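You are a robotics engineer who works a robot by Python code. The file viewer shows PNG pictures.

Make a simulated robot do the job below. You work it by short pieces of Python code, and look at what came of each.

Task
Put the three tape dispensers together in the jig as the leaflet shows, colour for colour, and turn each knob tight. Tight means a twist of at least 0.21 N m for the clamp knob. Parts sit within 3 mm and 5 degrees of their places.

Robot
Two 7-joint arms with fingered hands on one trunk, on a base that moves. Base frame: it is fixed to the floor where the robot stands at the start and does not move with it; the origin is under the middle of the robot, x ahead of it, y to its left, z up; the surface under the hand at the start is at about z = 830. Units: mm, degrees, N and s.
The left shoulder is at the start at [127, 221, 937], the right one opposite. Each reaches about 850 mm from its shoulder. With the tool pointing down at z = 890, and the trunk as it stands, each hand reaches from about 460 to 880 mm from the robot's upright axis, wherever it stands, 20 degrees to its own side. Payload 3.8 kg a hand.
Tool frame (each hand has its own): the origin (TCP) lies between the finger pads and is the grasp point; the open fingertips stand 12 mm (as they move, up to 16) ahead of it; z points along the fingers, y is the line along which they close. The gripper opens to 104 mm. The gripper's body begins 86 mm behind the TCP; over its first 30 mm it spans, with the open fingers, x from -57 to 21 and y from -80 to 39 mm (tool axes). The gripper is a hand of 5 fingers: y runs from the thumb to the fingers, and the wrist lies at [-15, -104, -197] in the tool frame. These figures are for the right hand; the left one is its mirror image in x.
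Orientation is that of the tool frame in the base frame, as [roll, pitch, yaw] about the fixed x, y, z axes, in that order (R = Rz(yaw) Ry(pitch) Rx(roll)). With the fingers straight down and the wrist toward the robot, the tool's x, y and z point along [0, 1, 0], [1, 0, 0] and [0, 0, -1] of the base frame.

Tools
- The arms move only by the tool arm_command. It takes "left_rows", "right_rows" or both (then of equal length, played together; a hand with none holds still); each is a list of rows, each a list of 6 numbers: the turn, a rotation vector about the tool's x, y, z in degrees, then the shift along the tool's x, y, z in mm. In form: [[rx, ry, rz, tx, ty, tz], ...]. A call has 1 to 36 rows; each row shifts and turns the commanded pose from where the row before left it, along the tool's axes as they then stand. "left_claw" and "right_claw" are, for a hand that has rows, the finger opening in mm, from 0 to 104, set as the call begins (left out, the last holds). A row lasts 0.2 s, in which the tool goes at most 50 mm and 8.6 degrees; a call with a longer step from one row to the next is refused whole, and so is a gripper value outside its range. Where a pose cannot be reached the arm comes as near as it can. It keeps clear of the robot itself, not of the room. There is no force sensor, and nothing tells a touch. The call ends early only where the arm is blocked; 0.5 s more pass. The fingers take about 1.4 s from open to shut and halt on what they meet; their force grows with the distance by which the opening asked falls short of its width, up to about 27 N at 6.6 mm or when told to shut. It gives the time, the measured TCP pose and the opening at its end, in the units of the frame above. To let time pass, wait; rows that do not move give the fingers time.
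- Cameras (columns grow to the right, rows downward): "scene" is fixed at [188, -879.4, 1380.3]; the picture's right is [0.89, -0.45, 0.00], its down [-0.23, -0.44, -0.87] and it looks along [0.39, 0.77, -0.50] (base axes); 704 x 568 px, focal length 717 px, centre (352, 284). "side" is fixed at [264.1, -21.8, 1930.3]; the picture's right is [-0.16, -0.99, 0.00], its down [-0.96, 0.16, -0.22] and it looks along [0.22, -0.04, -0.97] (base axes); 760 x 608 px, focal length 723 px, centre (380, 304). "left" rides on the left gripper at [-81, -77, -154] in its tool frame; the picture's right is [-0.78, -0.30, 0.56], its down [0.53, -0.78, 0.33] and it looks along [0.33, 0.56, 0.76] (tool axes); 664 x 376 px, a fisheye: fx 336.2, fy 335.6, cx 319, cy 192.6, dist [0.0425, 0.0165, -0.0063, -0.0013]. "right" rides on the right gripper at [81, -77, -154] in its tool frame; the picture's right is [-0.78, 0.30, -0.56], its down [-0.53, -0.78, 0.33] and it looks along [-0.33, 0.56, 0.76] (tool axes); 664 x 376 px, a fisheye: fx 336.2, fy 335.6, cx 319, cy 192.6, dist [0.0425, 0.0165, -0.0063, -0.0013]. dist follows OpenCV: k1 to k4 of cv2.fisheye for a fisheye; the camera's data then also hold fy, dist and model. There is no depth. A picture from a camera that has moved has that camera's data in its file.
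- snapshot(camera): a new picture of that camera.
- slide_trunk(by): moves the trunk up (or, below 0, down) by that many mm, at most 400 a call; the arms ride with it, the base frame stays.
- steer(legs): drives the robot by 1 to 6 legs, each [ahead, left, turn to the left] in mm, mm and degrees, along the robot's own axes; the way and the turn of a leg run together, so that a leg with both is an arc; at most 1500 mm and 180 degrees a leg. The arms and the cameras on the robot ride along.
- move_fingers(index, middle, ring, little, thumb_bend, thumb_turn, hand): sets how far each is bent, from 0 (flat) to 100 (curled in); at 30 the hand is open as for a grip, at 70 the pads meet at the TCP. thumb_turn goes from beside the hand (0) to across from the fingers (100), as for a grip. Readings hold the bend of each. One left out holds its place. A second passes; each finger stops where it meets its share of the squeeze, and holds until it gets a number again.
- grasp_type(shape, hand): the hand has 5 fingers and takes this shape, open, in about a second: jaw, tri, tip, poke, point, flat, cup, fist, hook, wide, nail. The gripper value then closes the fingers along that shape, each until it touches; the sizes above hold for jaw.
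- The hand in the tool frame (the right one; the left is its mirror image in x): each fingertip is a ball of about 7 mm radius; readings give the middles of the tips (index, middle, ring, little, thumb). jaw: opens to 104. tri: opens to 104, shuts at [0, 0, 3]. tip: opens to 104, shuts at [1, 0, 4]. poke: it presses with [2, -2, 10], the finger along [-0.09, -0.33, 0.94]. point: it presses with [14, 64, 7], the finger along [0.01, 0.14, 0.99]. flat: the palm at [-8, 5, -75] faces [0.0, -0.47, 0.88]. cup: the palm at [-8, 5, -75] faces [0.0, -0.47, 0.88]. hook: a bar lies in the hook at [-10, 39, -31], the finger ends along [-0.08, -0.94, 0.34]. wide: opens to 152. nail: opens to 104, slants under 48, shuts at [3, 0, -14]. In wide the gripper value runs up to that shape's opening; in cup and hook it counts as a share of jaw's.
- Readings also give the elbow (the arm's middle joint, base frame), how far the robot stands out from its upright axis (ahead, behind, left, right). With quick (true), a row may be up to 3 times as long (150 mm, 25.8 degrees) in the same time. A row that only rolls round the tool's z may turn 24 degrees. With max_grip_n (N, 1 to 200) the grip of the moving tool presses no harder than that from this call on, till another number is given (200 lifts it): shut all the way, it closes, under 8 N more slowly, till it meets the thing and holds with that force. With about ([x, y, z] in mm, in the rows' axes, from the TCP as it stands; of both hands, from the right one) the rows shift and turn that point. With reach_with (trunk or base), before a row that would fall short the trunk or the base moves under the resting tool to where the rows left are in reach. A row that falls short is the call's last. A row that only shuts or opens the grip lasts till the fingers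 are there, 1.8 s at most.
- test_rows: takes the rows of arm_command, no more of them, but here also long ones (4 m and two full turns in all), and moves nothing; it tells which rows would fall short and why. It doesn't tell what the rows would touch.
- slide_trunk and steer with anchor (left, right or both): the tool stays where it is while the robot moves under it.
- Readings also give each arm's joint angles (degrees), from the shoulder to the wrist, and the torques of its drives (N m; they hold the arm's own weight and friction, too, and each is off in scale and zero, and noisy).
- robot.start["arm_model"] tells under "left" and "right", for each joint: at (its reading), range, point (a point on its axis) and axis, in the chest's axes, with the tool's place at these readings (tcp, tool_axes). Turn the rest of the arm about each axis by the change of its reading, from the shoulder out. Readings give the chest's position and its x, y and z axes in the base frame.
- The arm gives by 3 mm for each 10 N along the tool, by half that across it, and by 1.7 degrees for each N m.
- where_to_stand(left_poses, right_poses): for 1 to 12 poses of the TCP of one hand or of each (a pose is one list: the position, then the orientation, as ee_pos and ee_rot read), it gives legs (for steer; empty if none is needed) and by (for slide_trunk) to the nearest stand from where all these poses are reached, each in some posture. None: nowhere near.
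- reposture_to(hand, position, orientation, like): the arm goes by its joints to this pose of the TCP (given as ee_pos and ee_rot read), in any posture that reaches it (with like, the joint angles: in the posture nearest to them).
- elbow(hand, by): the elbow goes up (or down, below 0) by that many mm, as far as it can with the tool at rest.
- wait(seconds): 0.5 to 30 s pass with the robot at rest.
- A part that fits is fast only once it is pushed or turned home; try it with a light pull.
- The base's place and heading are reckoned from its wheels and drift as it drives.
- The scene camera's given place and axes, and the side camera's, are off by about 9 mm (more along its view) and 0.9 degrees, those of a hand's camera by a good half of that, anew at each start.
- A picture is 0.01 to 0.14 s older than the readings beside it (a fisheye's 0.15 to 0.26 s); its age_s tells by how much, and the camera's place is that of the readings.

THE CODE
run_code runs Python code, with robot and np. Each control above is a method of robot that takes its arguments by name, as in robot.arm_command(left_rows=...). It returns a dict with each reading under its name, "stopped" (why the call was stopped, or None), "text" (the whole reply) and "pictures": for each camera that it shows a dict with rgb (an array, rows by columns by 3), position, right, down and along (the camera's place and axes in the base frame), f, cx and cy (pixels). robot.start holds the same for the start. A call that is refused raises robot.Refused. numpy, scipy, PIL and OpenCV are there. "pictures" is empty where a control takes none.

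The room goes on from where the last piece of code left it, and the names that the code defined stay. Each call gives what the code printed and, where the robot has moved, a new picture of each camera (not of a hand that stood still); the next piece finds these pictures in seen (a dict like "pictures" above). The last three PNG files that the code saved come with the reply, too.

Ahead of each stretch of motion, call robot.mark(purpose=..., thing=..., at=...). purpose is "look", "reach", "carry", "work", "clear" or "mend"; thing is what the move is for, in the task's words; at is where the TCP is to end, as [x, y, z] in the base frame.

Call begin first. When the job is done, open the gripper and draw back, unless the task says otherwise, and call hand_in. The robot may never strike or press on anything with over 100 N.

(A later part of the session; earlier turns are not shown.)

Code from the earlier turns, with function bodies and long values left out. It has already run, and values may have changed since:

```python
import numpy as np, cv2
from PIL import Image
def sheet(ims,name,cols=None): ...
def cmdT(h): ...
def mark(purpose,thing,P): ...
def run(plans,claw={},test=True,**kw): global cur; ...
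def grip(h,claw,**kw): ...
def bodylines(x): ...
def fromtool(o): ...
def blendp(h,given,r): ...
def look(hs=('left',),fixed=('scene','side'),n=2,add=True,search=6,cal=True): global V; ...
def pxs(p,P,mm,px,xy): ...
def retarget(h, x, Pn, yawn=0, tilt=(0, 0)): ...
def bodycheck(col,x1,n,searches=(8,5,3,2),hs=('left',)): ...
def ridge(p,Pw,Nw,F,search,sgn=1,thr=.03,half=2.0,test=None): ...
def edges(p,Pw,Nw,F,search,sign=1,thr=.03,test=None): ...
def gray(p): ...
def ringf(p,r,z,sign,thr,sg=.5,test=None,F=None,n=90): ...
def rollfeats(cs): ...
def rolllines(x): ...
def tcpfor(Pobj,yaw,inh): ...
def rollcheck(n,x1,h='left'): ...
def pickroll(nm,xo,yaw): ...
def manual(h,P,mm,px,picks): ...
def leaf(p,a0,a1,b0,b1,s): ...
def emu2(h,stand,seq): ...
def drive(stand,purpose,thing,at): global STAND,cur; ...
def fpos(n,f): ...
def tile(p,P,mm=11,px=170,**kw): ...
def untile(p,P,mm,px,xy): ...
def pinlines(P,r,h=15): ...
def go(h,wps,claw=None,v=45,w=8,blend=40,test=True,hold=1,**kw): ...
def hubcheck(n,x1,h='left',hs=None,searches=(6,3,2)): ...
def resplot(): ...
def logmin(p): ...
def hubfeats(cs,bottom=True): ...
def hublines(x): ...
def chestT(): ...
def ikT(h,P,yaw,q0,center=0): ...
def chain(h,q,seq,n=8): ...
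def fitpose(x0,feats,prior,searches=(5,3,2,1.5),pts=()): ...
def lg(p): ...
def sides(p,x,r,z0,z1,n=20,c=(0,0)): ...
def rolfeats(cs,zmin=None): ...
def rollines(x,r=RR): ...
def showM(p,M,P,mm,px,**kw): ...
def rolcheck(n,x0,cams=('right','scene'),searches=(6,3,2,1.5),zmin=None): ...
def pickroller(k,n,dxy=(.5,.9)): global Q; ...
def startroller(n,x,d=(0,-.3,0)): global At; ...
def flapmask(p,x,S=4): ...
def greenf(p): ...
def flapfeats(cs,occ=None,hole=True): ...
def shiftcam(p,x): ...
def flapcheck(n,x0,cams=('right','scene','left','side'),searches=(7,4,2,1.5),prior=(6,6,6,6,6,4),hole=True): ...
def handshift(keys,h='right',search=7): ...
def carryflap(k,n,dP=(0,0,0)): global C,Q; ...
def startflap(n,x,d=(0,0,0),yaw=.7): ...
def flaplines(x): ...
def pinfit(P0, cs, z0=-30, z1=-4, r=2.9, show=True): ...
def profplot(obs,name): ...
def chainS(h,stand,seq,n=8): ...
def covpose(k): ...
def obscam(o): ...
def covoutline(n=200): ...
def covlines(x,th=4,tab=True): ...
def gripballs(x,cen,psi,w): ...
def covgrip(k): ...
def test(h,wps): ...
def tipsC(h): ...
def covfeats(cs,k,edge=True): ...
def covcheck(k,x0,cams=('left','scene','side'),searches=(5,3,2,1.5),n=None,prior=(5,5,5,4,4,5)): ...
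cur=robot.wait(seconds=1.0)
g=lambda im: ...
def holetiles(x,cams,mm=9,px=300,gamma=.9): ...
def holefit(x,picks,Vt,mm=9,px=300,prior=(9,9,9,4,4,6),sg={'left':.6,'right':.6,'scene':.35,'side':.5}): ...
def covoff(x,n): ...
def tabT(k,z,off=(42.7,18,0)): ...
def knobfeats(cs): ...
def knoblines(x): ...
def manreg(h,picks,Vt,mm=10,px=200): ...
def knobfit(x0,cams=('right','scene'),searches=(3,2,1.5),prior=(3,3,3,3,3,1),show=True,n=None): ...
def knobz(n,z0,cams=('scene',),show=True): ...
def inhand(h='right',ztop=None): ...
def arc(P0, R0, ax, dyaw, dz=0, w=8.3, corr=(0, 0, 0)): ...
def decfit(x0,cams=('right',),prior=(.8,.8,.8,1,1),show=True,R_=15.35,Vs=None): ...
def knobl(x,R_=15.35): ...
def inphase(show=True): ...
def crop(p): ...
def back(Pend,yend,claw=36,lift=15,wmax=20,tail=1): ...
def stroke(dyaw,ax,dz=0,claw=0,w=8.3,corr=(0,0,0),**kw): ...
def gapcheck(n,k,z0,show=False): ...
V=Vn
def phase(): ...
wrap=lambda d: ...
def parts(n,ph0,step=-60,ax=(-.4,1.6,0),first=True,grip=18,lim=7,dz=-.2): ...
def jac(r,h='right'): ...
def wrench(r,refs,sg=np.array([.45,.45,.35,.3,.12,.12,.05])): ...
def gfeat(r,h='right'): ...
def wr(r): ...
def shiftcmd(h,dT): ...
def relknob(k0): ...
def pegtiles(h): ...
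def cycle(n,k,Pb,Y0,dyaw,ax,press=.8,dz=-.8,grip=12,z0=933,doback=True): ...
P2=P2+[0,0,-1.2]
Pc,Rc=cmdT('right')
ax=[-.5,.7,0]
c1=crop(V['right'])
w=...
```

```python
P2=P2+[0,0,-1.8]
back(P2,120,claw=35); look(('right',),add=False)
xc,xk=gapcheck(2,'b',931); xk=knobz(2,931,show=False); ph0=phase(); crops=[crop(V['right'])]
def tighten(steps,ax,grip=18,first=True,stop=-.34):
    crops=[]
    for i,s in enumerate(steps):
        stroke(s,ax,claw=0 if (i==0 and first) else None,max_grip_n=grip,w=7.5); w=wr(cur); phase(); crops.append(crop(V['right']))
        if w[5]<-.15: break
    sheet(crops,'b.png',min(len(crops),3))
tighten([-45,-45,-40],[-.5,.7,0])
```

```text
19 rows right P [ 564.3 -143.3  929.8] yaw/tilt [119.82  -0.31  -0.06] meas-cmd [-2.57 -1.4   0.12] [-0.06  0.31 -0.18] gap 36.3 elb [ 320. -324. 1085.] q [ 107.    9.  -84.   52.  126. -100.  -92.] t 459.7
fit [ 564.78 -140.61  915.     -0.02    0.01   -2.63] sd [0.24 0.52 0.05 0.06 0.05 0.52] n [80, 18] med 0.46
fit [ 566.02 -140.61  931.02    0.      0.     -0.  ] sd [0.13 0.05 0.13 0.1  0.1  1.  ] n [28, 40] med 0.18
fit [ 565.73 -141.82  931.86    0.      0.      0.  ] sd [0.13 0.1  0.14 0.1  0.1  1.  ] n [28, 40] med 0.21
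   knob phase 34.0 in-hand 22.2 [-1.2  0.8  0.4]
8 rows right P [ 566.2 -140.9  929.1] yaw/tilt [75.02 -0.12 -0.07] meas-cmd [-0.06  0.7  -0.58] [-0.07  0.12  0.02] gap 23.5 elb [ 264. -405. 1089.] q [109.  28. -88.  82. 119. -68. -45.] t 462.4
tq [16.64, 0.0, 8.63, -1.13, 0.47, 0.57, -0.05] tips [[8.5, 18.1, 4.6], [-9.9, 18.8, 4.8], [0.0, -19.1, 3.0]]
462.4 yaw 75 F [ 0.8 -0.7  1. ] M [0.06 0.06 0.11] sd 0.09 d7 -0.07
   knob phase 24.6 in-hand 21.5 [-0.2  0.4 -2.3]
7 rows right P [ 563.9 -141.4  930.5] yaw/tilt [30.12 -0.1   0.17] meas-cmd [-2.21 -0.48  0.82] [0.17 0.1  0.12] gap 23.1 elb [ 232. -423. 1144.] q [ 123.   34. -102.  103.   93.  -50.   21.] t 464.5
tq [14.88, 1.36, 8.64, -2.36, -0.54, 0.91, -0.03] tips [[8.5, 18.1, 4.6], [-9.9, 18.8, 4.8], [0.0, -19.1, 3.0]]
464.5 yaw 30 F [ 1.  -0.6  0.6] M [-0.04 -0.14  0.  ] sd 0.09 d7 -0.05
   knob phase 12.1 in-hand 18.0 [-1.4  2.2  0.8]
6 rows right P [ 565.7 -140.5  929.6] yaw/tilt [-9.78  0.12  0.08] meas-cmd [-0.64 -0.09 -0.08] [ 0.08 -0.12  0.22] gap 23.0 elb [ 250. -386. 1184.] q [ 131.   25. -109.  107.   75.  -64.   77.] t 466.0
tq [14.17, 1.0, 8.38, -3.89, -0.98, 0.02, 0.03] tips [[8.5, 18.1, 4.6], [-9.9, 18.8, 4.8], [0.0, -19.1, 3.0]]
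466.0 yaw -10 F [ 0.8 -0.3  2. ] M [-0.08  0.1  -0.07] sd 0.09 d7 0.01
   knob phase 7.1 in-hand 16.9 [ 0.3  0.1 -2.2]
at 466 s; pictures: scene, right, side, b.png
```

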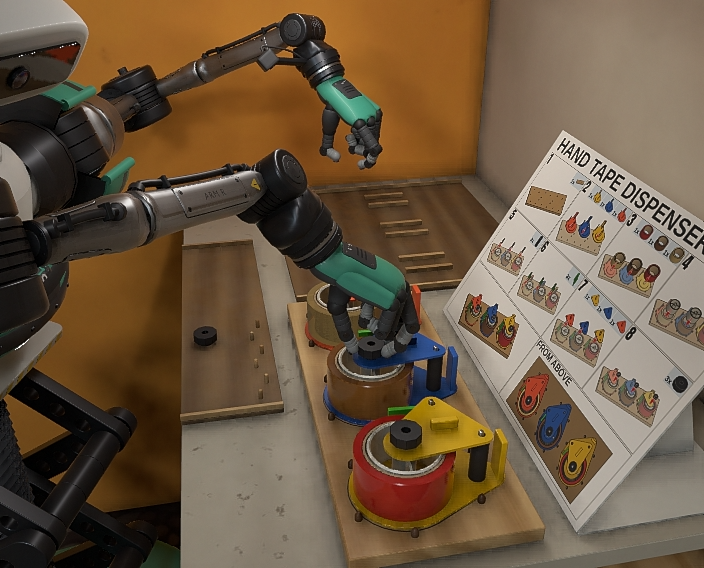

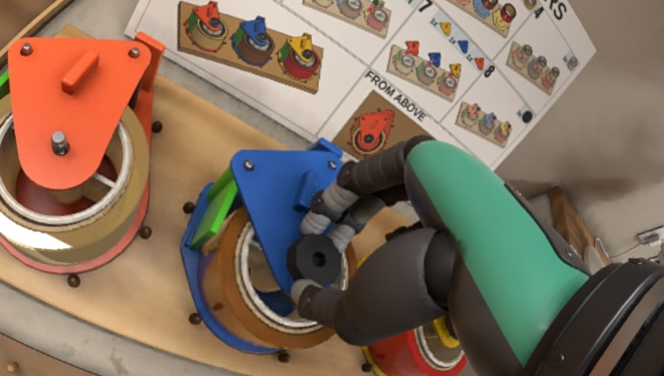

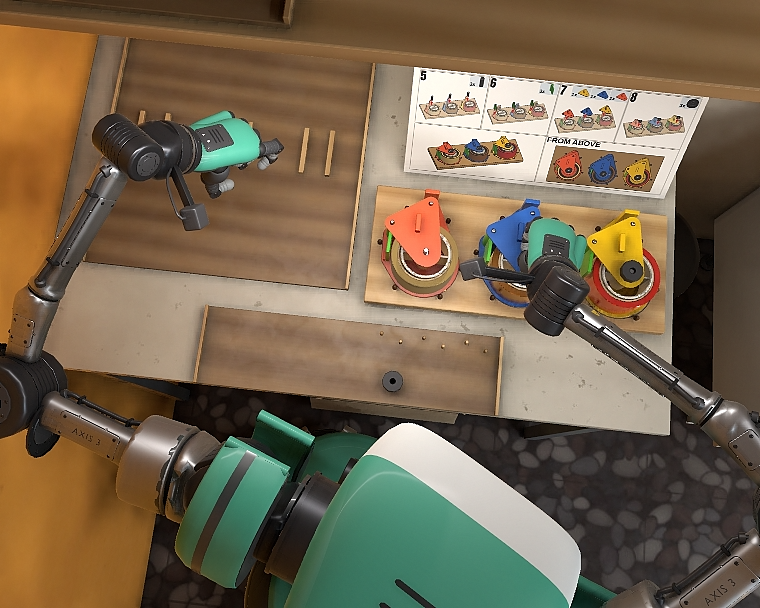

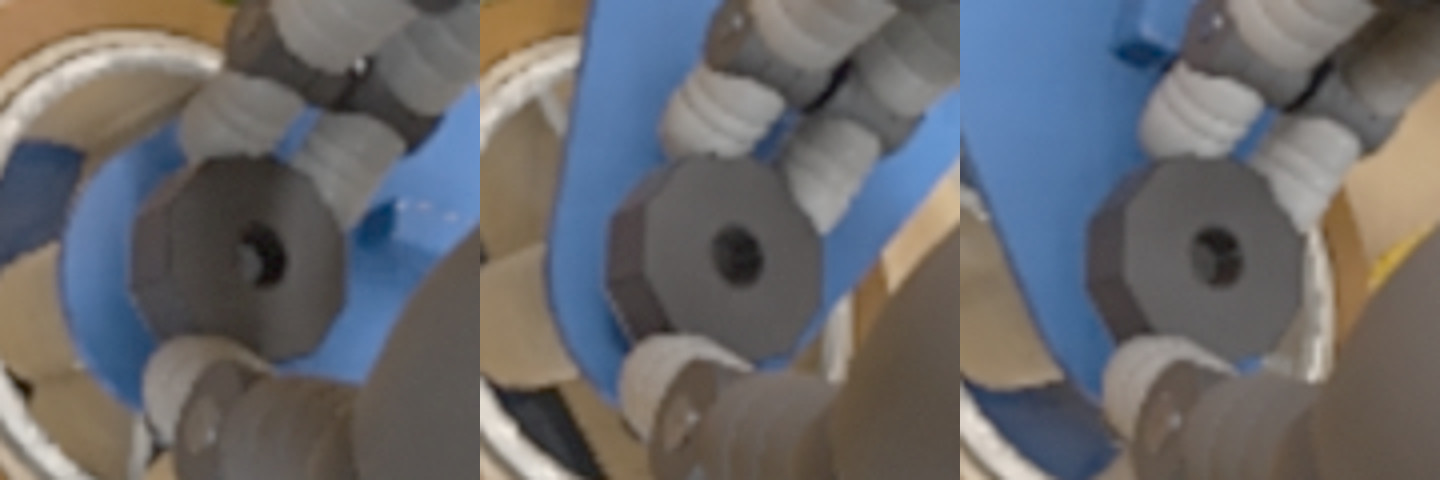

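```python
tighten([-50,-45],[-.3,.7,0],first=False)
```

```text
8 rows right P [ 564.9 -140.1  929.8] yaw/tilt [-59.58   0.12   0.19] meas-cmd [-2.02 -0.04  0.12] [ 0.19 -0.12  0.42] gap 22.2 elb [ 297. -310. 1194.] q [ 132.    7. -110.   92.   85.  -92.  119.] t 468.0
tq [14.97, 3.92, 6.3, -3.43, -0.72, -0.92, 0.09] tips [[8.5, 18.1, 4.6], [-9.9, 18.8, 4.8], [-1.9, -19.0, 1.7]]
468.0 yaw -60 F [-1.6 -1.1  1.7] M [ 0.02  0.01 -0.14] sd 0.09 d7 0.07
   knob phase 2.3 in-hand 25.9 [-0.1  0.2 -2.5]
7 rows right P [ 567.1 -141.7  927.6] yaw/tilt [-104.88   -0.03   -0.1 ] meas-cmd [-0.38 -1.45 -2.08] [-0.1   0.03  0.12] gap 22.2 elb [ 330. -249. 1147.] q [ 123.   -5. -106.   65.   95. -115.  147.] t 469.8
tq [14.22, 2.95, 4.88, -2.07, -0.09, -1.1, 0.1] tips [[8.1, 16.5, 3.0], [-9.5, 18.9, 4.3], [-0.2, -18.6, 1.8]]
469.8 yaw -105 F [-2.8 -0.2 -2. ] M [-0.06 -0.02 -0.16] sd 0.09 d7 0.08
   knob phase 3.8 in-hand 0.7 [-1.9  0.7 -2.5]
at 470 s; pictures: scene, right, side, b.png
```

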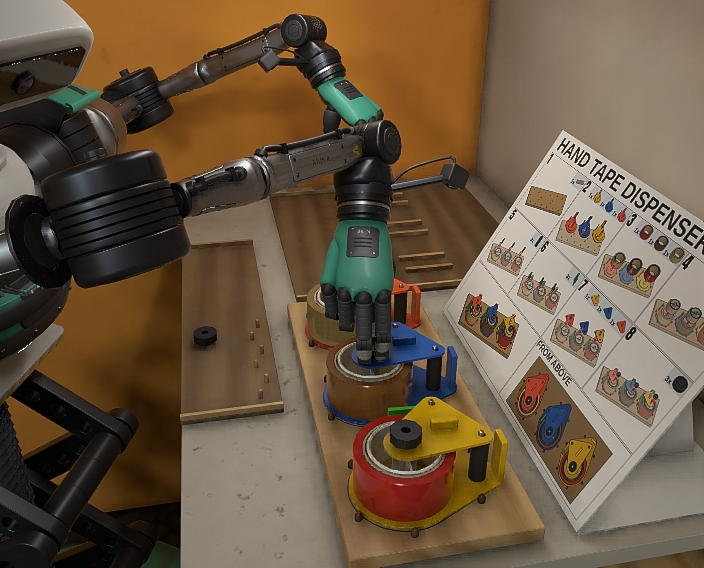

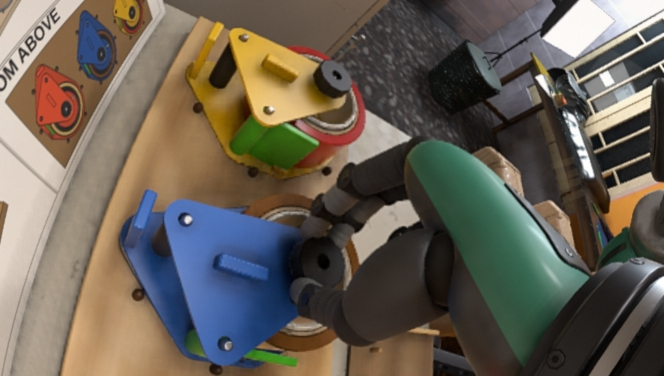

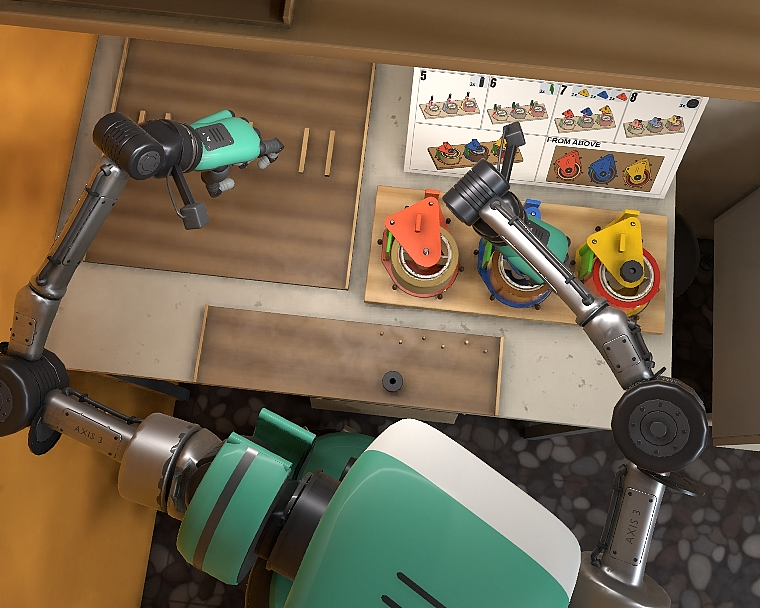

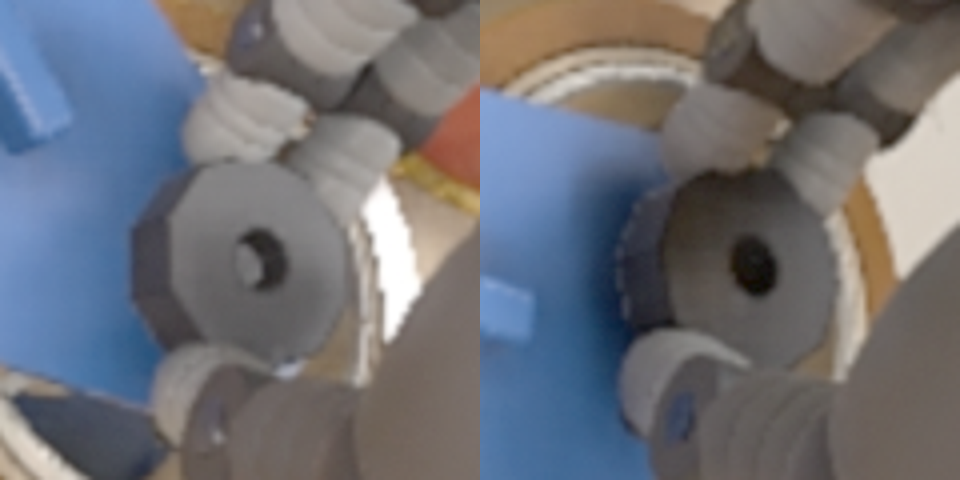

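```python
back([566.3,-140.4,929.2],-28,claw=34,lift=12); look(('right',),add=False)
xc,xk=gapcheck(2,'b',931); ph0=phase(); wr(cur); inphase(True)
```

```text
12 rows right P [ 565.1 -141.   930.1] yaw/tilt [-27.78   0.09   0.18] meas-cmd [-1.18 -0.56  0.91] [ 0.18 -0.09  0.22] gap 35.0 elb [ 271. -365. 1181.] q [ 129.   20. -107.  104.   74.  -77.   94.] t 473.5
fit [ 565.36 -140.81  915.     -0.01    0.01   -2.88] sd [0.24 0.48 0.05 0.05 0.05 0.56] n [71, 18, 1] med 0.45
fit [ 564.97 -140.81  930.87    0.01    0.      0.  ] sd [0.18 0.05 0.15 0.1  0.1  1.  ] n [20, 39] med 0.4
   knob phase 5.4 in-hand 33.2 [-1.1  0.8 -0.5]
473.5 yaw -28 F [ 0.1  0.2 -0.3] M [-0.02 -0.05  0.02] sd 0.09 d7 0.01
dec [ 565.31 -142.31  930.57   -1.43   -1.45] phase 5.4 cost [(np.float64(0.64), 5), (np.float64(0.78), 7), (np.float64(0.78), 2), (np.float64(0.86), 8), (np.float64(1.18), 30), (np.float64(1.29), 20)]
in hand [-1.11  0.81 -0.46] phase 33.2
at 473 s; pictures: scene, right, side, a.png
```

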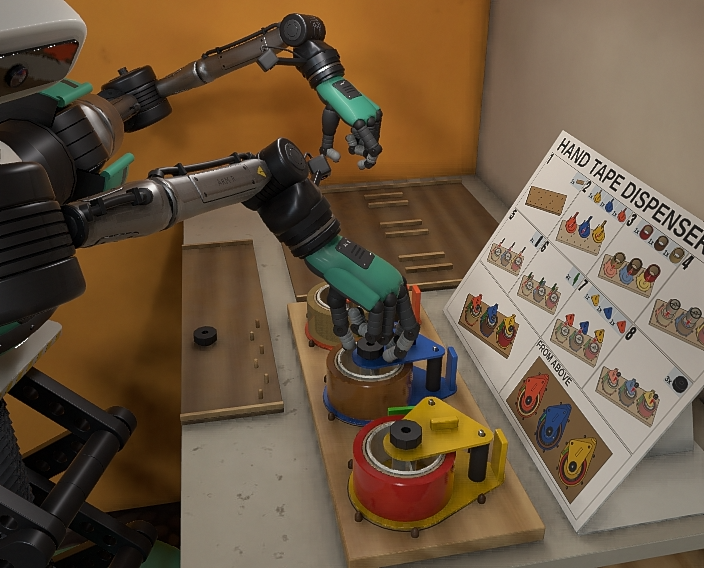

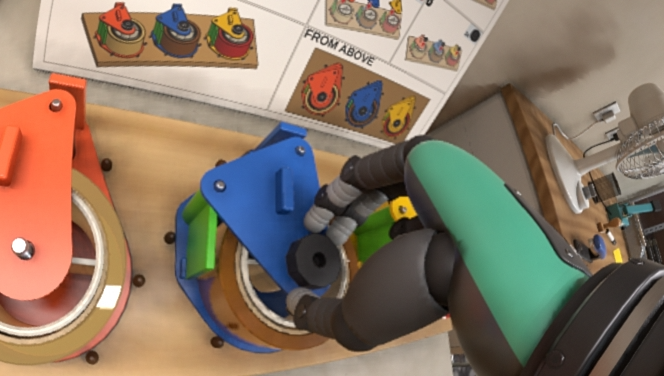

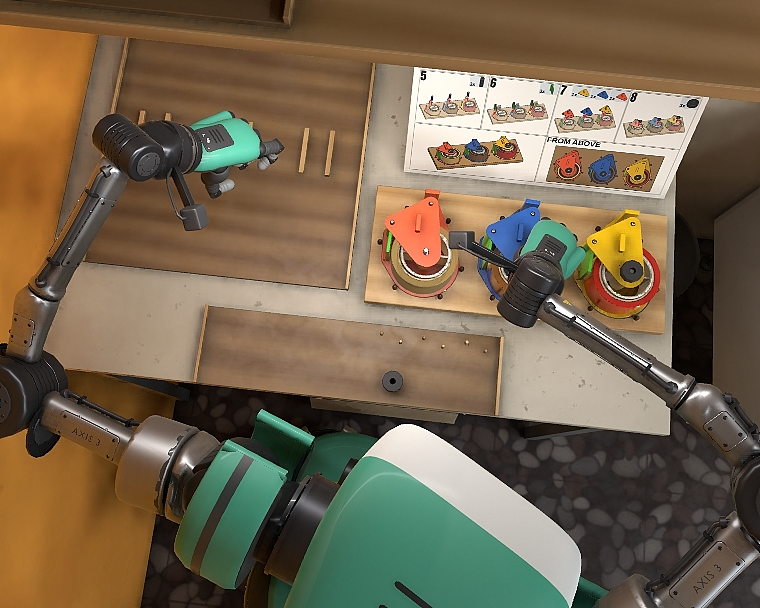

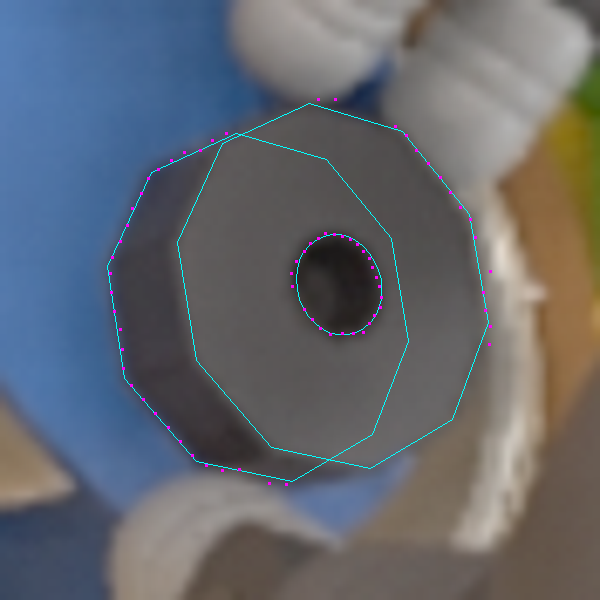

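```python
Pc,Rc=cmdT('right'); Pn=Pc+Rc@[-1.0,0,1.4]; ax=[-.1,.8,0]
run({'right':[(Pn,Rc),(Pn,Rc),(Pn,Rc)]+arc(Pn,Rc,ax,-22,w=6)},{'right':0},max_grip_n=20); w=wr(cur); phase(); c1=crop(V['right']); print(cur['right_fingertips'])
sheet([c1],'b.png',1)
```

```text
8 rows right P [ 565.2 -141.   927.6] yaw/tilt [-49.48  -0.01  -0.14] meas-cmd [-0.81  0.04 -0.19] [-0.14  0.01  0.52] gap 21.8 elb [ 292. -327. 1178.] q [ 128.   12. -106.   97.   78.  -90.  111.] t 475.5
475.5 yaw -49 F [ 0.4 -1.1  0.7] M [ 0.02 -0.   -0.12] sd 0.09 d7 0.12
   knob phase 19.3 in-hand 32.8 [-0.5  0.7 -2.5]
[[9.2, 18.2, 2.6], [-8.4, 17.9, 4.0], [-24.6, -5.9, -65.6], [-36.1, -6.5, -70.4], [-4.9, -18.6, 1.8]]
at 475 s; pictures: scene, right, side, b.png
```

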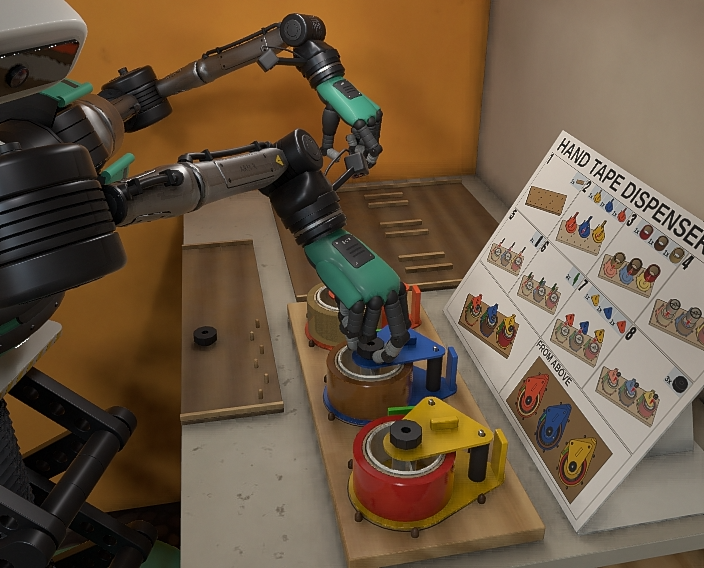

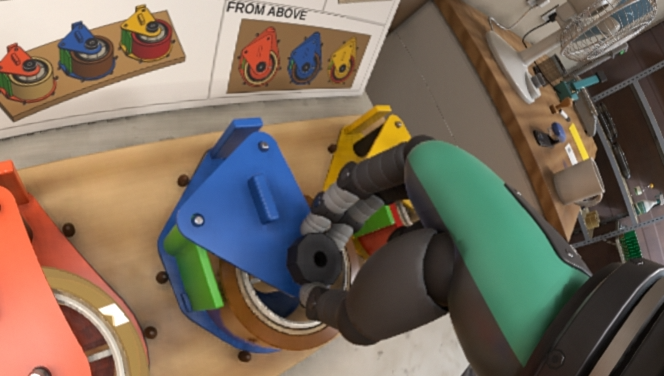

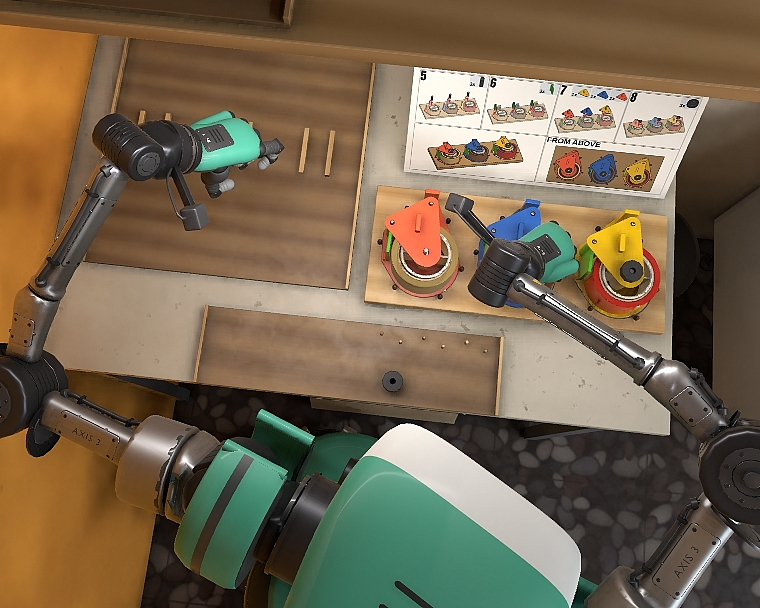

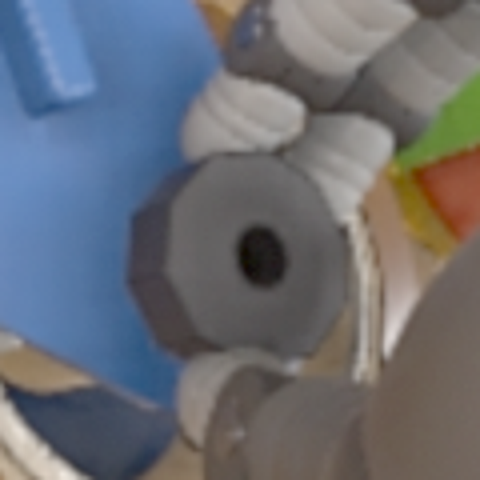

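```python
stroke(-22,[-.4,.8,0],claw=None,w=6); w=wr(cur); phase(); c2=crop(V['right'])
sheet([c1,c2],'b.png',2)
```

```text
5 rows right P [ 563.7 -140.9  928.3] yaw/tilt [-71.38  -0.22   0.03] meas-cmd [-2.73  0.11  0.51] [0.03 0.22 0.62] gap 21.9 elb [ 312. -296. 1172.] q [ 126.    4. -106.   86.   84. -101.  126.] t 477.0
tq [15.64, 3.22, 6.93, -4.39, -1.15, -0.41, 0.36] tips [[9.2, 18.2, 2.6], [-9.1, 16.5, 3.1], [-3.4, -18.9, 1.1]]
477.0 yaw -71 F [ 2.9 -1.1  1.8] M [ 0.09  0.13 -0.37] sd 0.09 d7 0.34
   knob phase 17.3 in-hand 16.7 [ 0.6  1.1 -1.8]
at 477 s; pictures: scene, right, side, b.png
```

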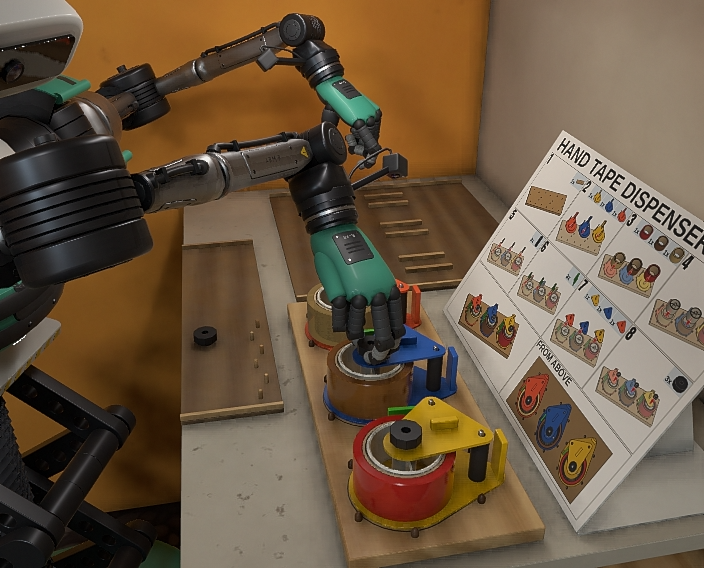

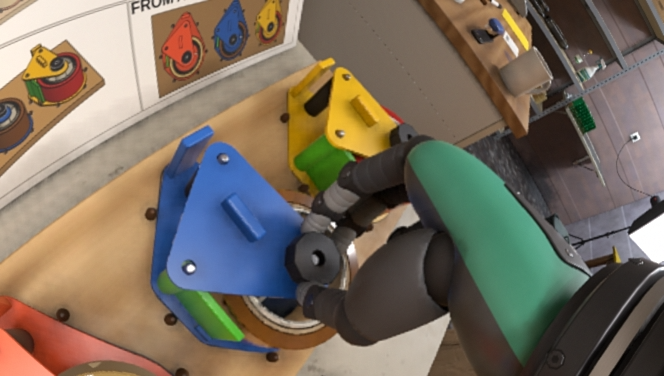

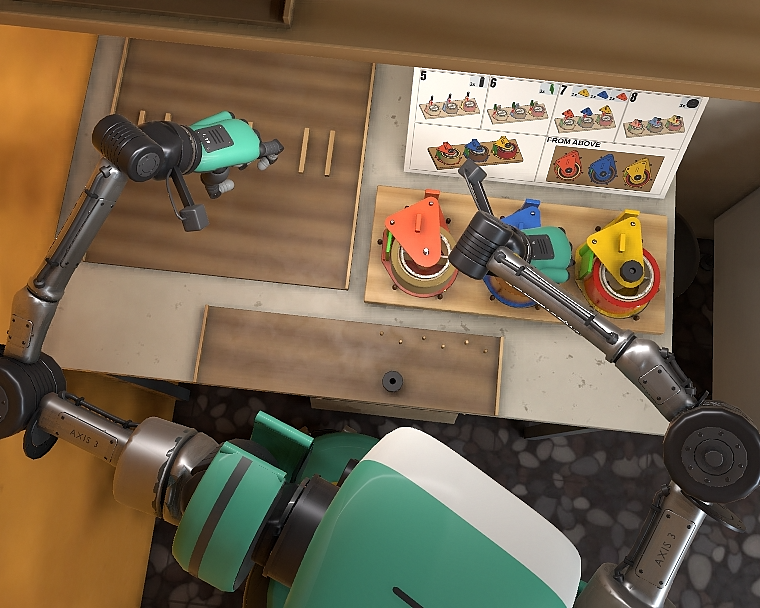

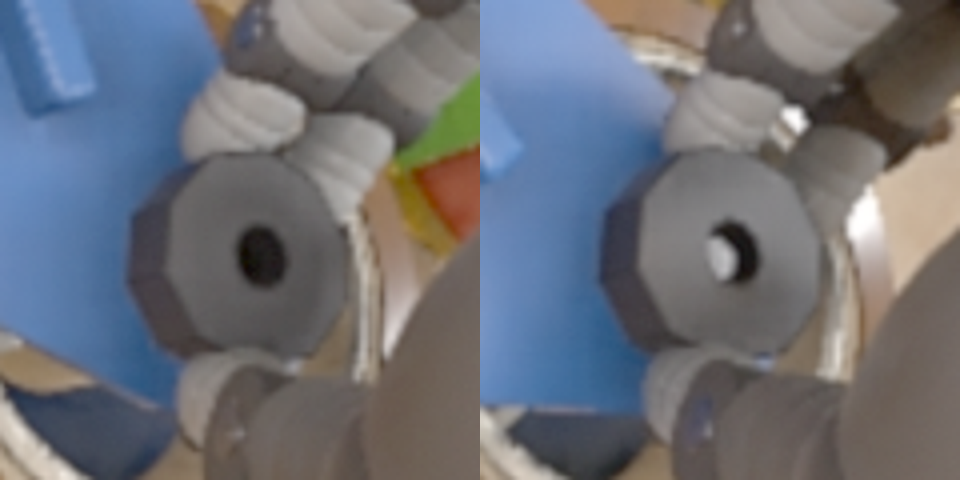

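```python
stroke(-9,[0,.8,0],claw=None,w=5); w=wr(cur); phase(); c3=crop(V['right'])
sheet([c2,c3],'b.png',2)
k=np.array([377.4,35.5,858.2]); S1=fpos(1,'S')
for y in (65,90):
    test('right',[([566,-141,965],-80),([470,-50,975],0),([k[0],k[1],920],y),([k[0],k[1],857],y)])
for y0,y1 in ((120,-60),(120,-80),(120,-95),(130,-70),(138,-70)):
    print(y0,y1); test('right',[([566,-141,965],-80),([470,-50,975],0),([k[0],k[1],920],80),([S1[0],S1[1],945],y0),([S1[0],S1[1],930],y0),([S1[0],S1[1],930],30),([S1[0],S1[1],930],y1)])
```

```text
3 rows right P [ 563.5 -140.7  928.5] yaw/tilt [-79.98  -0.28  -0.15] meas-cmd [-3.03  0.34  0.71] [-0.15  0.28  1.02] gap 20.2 elb [ 316. -283. 1167.] q [ 125.    2. -106.   81.   87. -105.  132.] t 477.9
tq [14.97, 3.43, 6.39, -4.07, -1.18, -0.2, 0.49] tips [[9.2, 18.2, 2.6], [-8.8, 16.2, 4.1], [-2.1, -19.4, 3.2]]
477.9 yaw -80 F [ 3.9 -1.2 -0.1] M [ 0.03  0.05 -0.44] sd 0.09 d7 0.47
   knob phase 10.7 in-hand 18.7 [ 2.6 -0.2 -5.5]
every row is in reach
right fingertips at the last pose, as now bent (base frame): [[375.0, -48.0, 848.0], [388.0, -61.0, 847.0], [387.0, -88.0, 916.0], [395.0, -96.0, 921.0], [359.0, -84.0, 848.0]]
every row is in reach
right fingertips at the last pose, as now bent (base frame): [[366.0, -48.0, 848.0], [383.0, -55.0, 847.0], [394.0, -79.0, 916.0], [404.0, -83.0, 921.0], [367.0, -87.0, 848.0]]
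120 -60
every row is in reach
right fingertips at the last pose, as now bent (base frame): [[557.0, -159.0, 921.0], [539.0, -162.0, 920.0], [517.0, -146.0, 989.0], [506.0, -148.0, 994.0], [537.0, -126.0, 921.0]]
120 -80
every row is in reach
right fingertips at the last pose, as now bent (base frame): [[551.0, -163.0, 921.0], [533.0, -159.0, 920.0], [518.0, -137.0, 989.0], [507.0, -135.0, 994.0], [543.0, -125.0, 921.0]]
120 -95
right hand would fall short: row 8 (row 8: joint 2, 6 at its end (1 is at the shoulder); short by 1.0 mm and 15.0 degrees; no clear posture reaches the last pose from here; it does with the base 71.0 mm ahead and 71.0 to the left; it does with the tool turned by [14.0, -5.0, 0.0] degrees about the base axes; with reach_with the robot looks for a place from which the rows are in reach)
right fingertips at the last pose, as now bent (base frame): [[546.0, -164.0, 921.0], [530.0, -156.0, 920.0], [5
130 -70
every row is in reach
right fingertips at the last pose, as now bent (base frame): [[554.0, -162.0, 921.0], [536.0, -161.0, 920.0], [517.0, -141.0, 989.0], [506.0, -141.0, 994.0], [540.0, -126.0, 921.0]]
138 -70
every row is in reach
right fingertips at the last pose, as now bent (base frame): [[554.0, -162.0, 921.0], [536.0, -161.0, 920.0], [517.0, -141.0, 989.0], [506.0, -141.0, 994.0], [540.0, -126.0, 921.0]]
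at 478 s; pictures: scene, right, side, b.png
```

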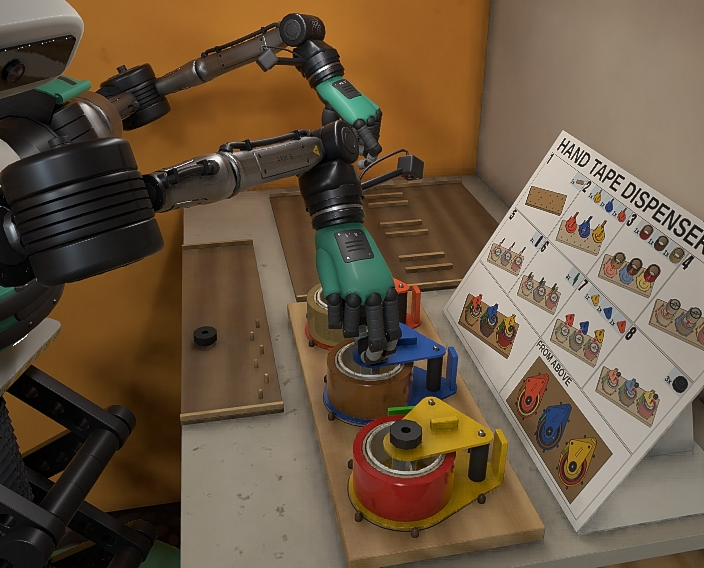

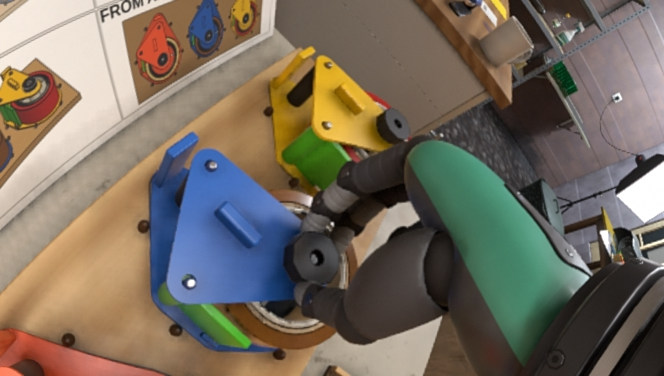

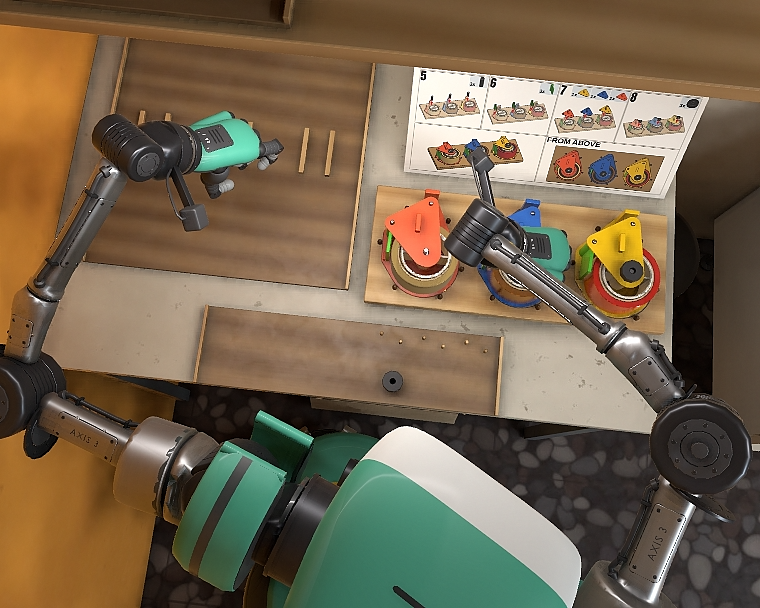

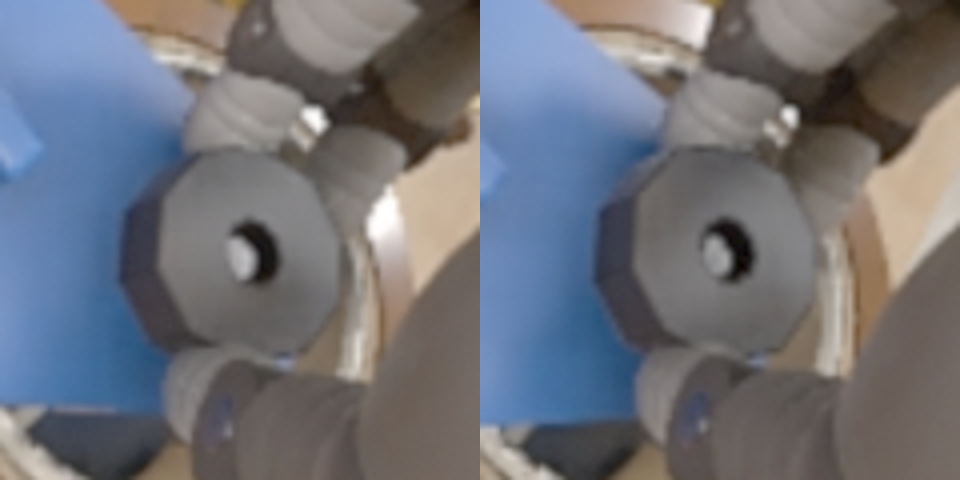

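```python
Pc,Rc=cmdT('right')
mark('clear','clamp knob',Pc+[0,0,30])
run({'right':[(Pc,Rc),(Pc+[0,0,5],Rc),(Pc+[0,0,15],Rc)]},{'right':35})
YP=65
Ph=tcpfor(k,YP,[0,1.2,0])*[1,1,0]+[2.2,1.2,880.5]
mark('reach','clamp knob',Ph*[1,1,0]+[0,0,857.5])
go('right',[(Pc+[-5,5,45],-72),([470,-50,975],0),(Ph+[15,-12,50],55),(Ph+[0,0,20],YP),(Ph,YP)],claw=40,v=[25,45,40,25,12],w=8.2,blend=[20,70,30,15],hold=2)
look(('right',),add=False)
d=relknob(k)
```

```text
3 rows right P [ 565.  -140.5  943. ] yaw/tilt [-80.88  -0.21   0.07] meas-cmd [-1.53  0.55  0.21] [0.07 0.21 0.12] gap 36.5 elb [ 313. -278. 1172.] q [ 126.    2. -105.   80.   88. -107.  131.] t 479.8
24 rows right P [376.7  35.8 880.5] yaw/tilt [64.72  0.23 -0.22] meas-cmd [-2.35  0.16  0.01] [-0.22 -0.23 -0.28] gap 40.1 elb [ 282. -386. 1102.] q [113.  23. -94. 128.  81. -50.  25.] t 484.6
fit [377.43  35.53 858.26  -0.    -0.01  -0.  ] sd [0.2  0.09 0.31 0.1  0.1  1.  ] n [28, 55] med 0.37
tips [[380.7, 64.7, 876.2], [396.7, 55.9, 876.1], [364.3, 10.7, 878.1]]
knob - axis [  0.13  -1.42 -22.25]
at 485 s; pictures: scene, right, side, a.png
```

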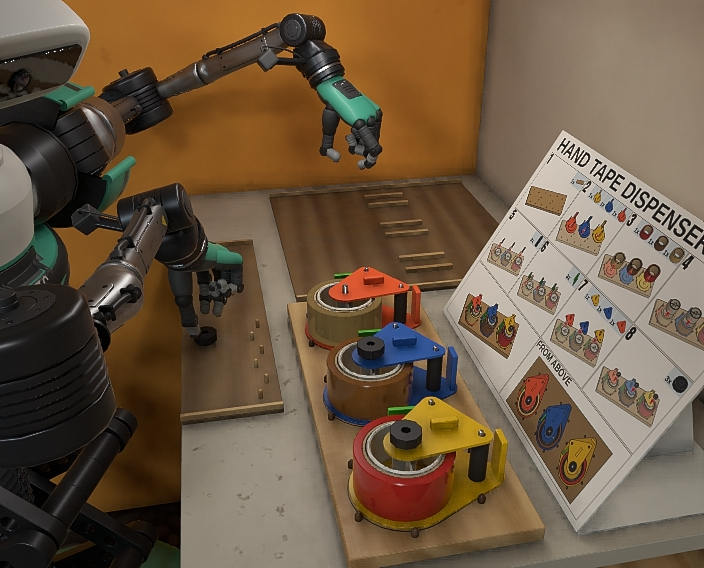

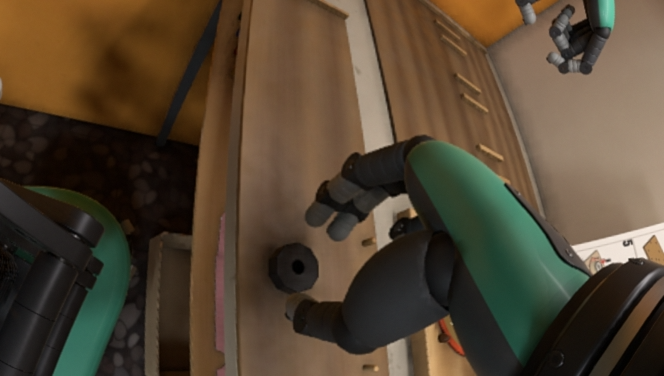

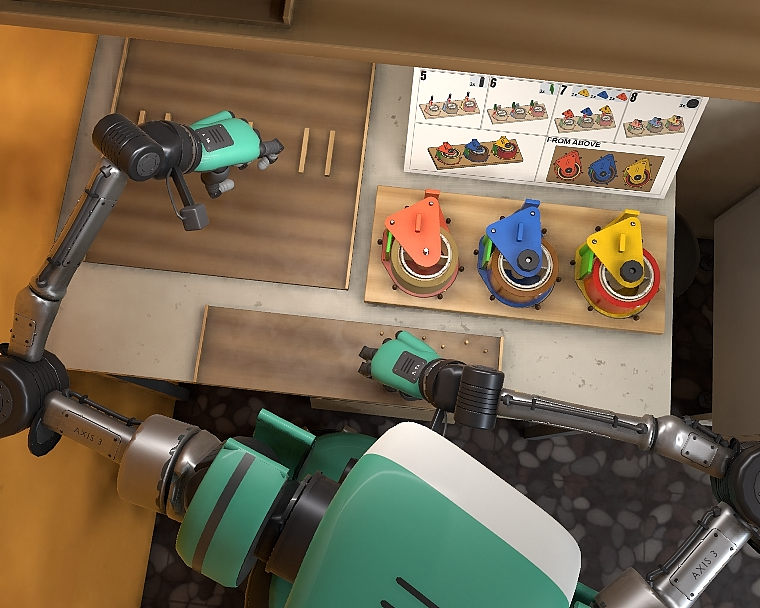

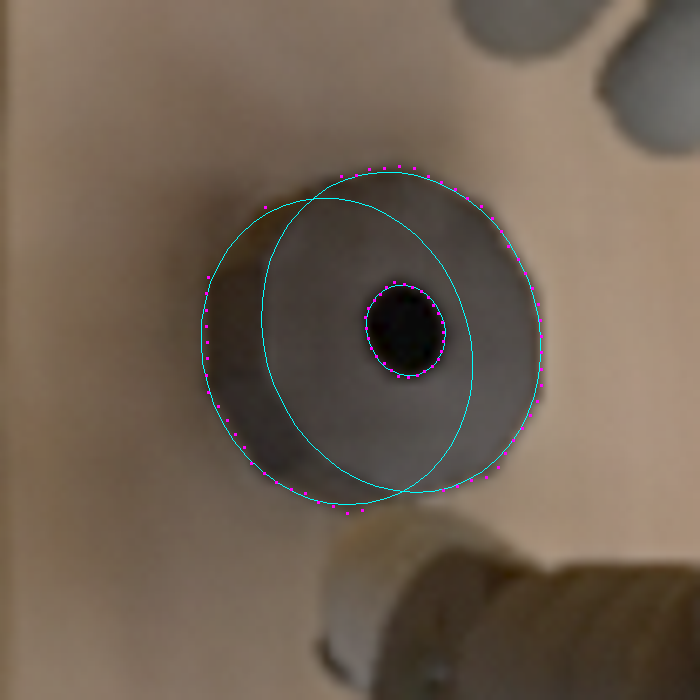

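```python
Pc,Rc=cmdT('right'); Pg=Pc+[d[0]+.2,d[1]-.5,-23.6]
mark('reach','clamp knob',Pg)
go('right',[(Pg+[0,0,15],YP),(Pg,YP)],v=[7,7],blend=4,hold=0)
grip('right',0,max_grip_n=12)
if 20<cur['right_finger_gap']<29:
    S=fpos(1,'S'); Y0=132
    Ph=tcpfor([S[0],S[1],945],Y0,[0,.9,-1.0])+[1.5,.6,.8]; print(Ph)
    mark('carry','clamp knob',Ph-[0,0,11])
    go('right',[(Pg+[0,0,35],YP),(Pg+[35,-5,100],80),(Ph+[-15,3,22],Y0),(Ph,Y0)],v=[16,35,38,12],w=8,blend=[15,50,15],hold=3)
    look(('right',),add=False); Vold=dict(V)
    xk=knobfit([S[0],S[1],945,0,0,0],n=1,searches=(5,3,2,1.5)); Image.open('a.png').save('b.png'); pegtiles('right')
```

```text
5 rows right P [377.1  33.1 856.7] yaw/tilt [64.72  0.23 -0.22] meas-cmd [-2.34 -0.62 -0.19] [-0.22 -0.23 -0.28] gap 40.1 elb [ 281. -387. 1091.] q [111.  24. -97. 128.  77. -48.  25.] t 486.1
1 rows right P [377.3  33.1 856.4] yaw/tilt [64.72  0.23 -0.22] meas-cmd [-2.15 -0.57 -0.49] [-0.22 -0.23 -0.28] gap 25.5 elb [ 281. -387. 1091.] q [111.  23. -97. 128.  77. -48.  25.] t 487.6
tips [[8.8, 20.0, 2.5], [-9.7, 18.5, 3.2], [-24.5, -6.5, -59.8], [-36.5, -7.3, -65.9], [0.0, -20.0, 3.5]] bend [61.0, 62.0, 98.0, 99.0, 60.0, 100.0]
[566.93   7.86 944.8 ]
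19 rows right P [565.2   8.1 944.9] yaw/tilt [132.02   0.07   0.07] meas-cmd [-1.7   0.26  0.11] [ 0.07 -0.07  0.02] gap 25.6 elb [ 343. -186. 1094.] q [ 110.  -19.  -83.   29.  125. -105.  -97.] t 491.7
fit [563.37   7.05 945.01   1.62  -0.26  -0.  ] sd [0.08 0.21 0.25 1.   1.17 1.  ] n [28, 39, 28, 45] med 0.44
bottom off [-1.38 -0.41  3.82]
at 492 s; pictures: scene, right, side, b.png, a.png
```

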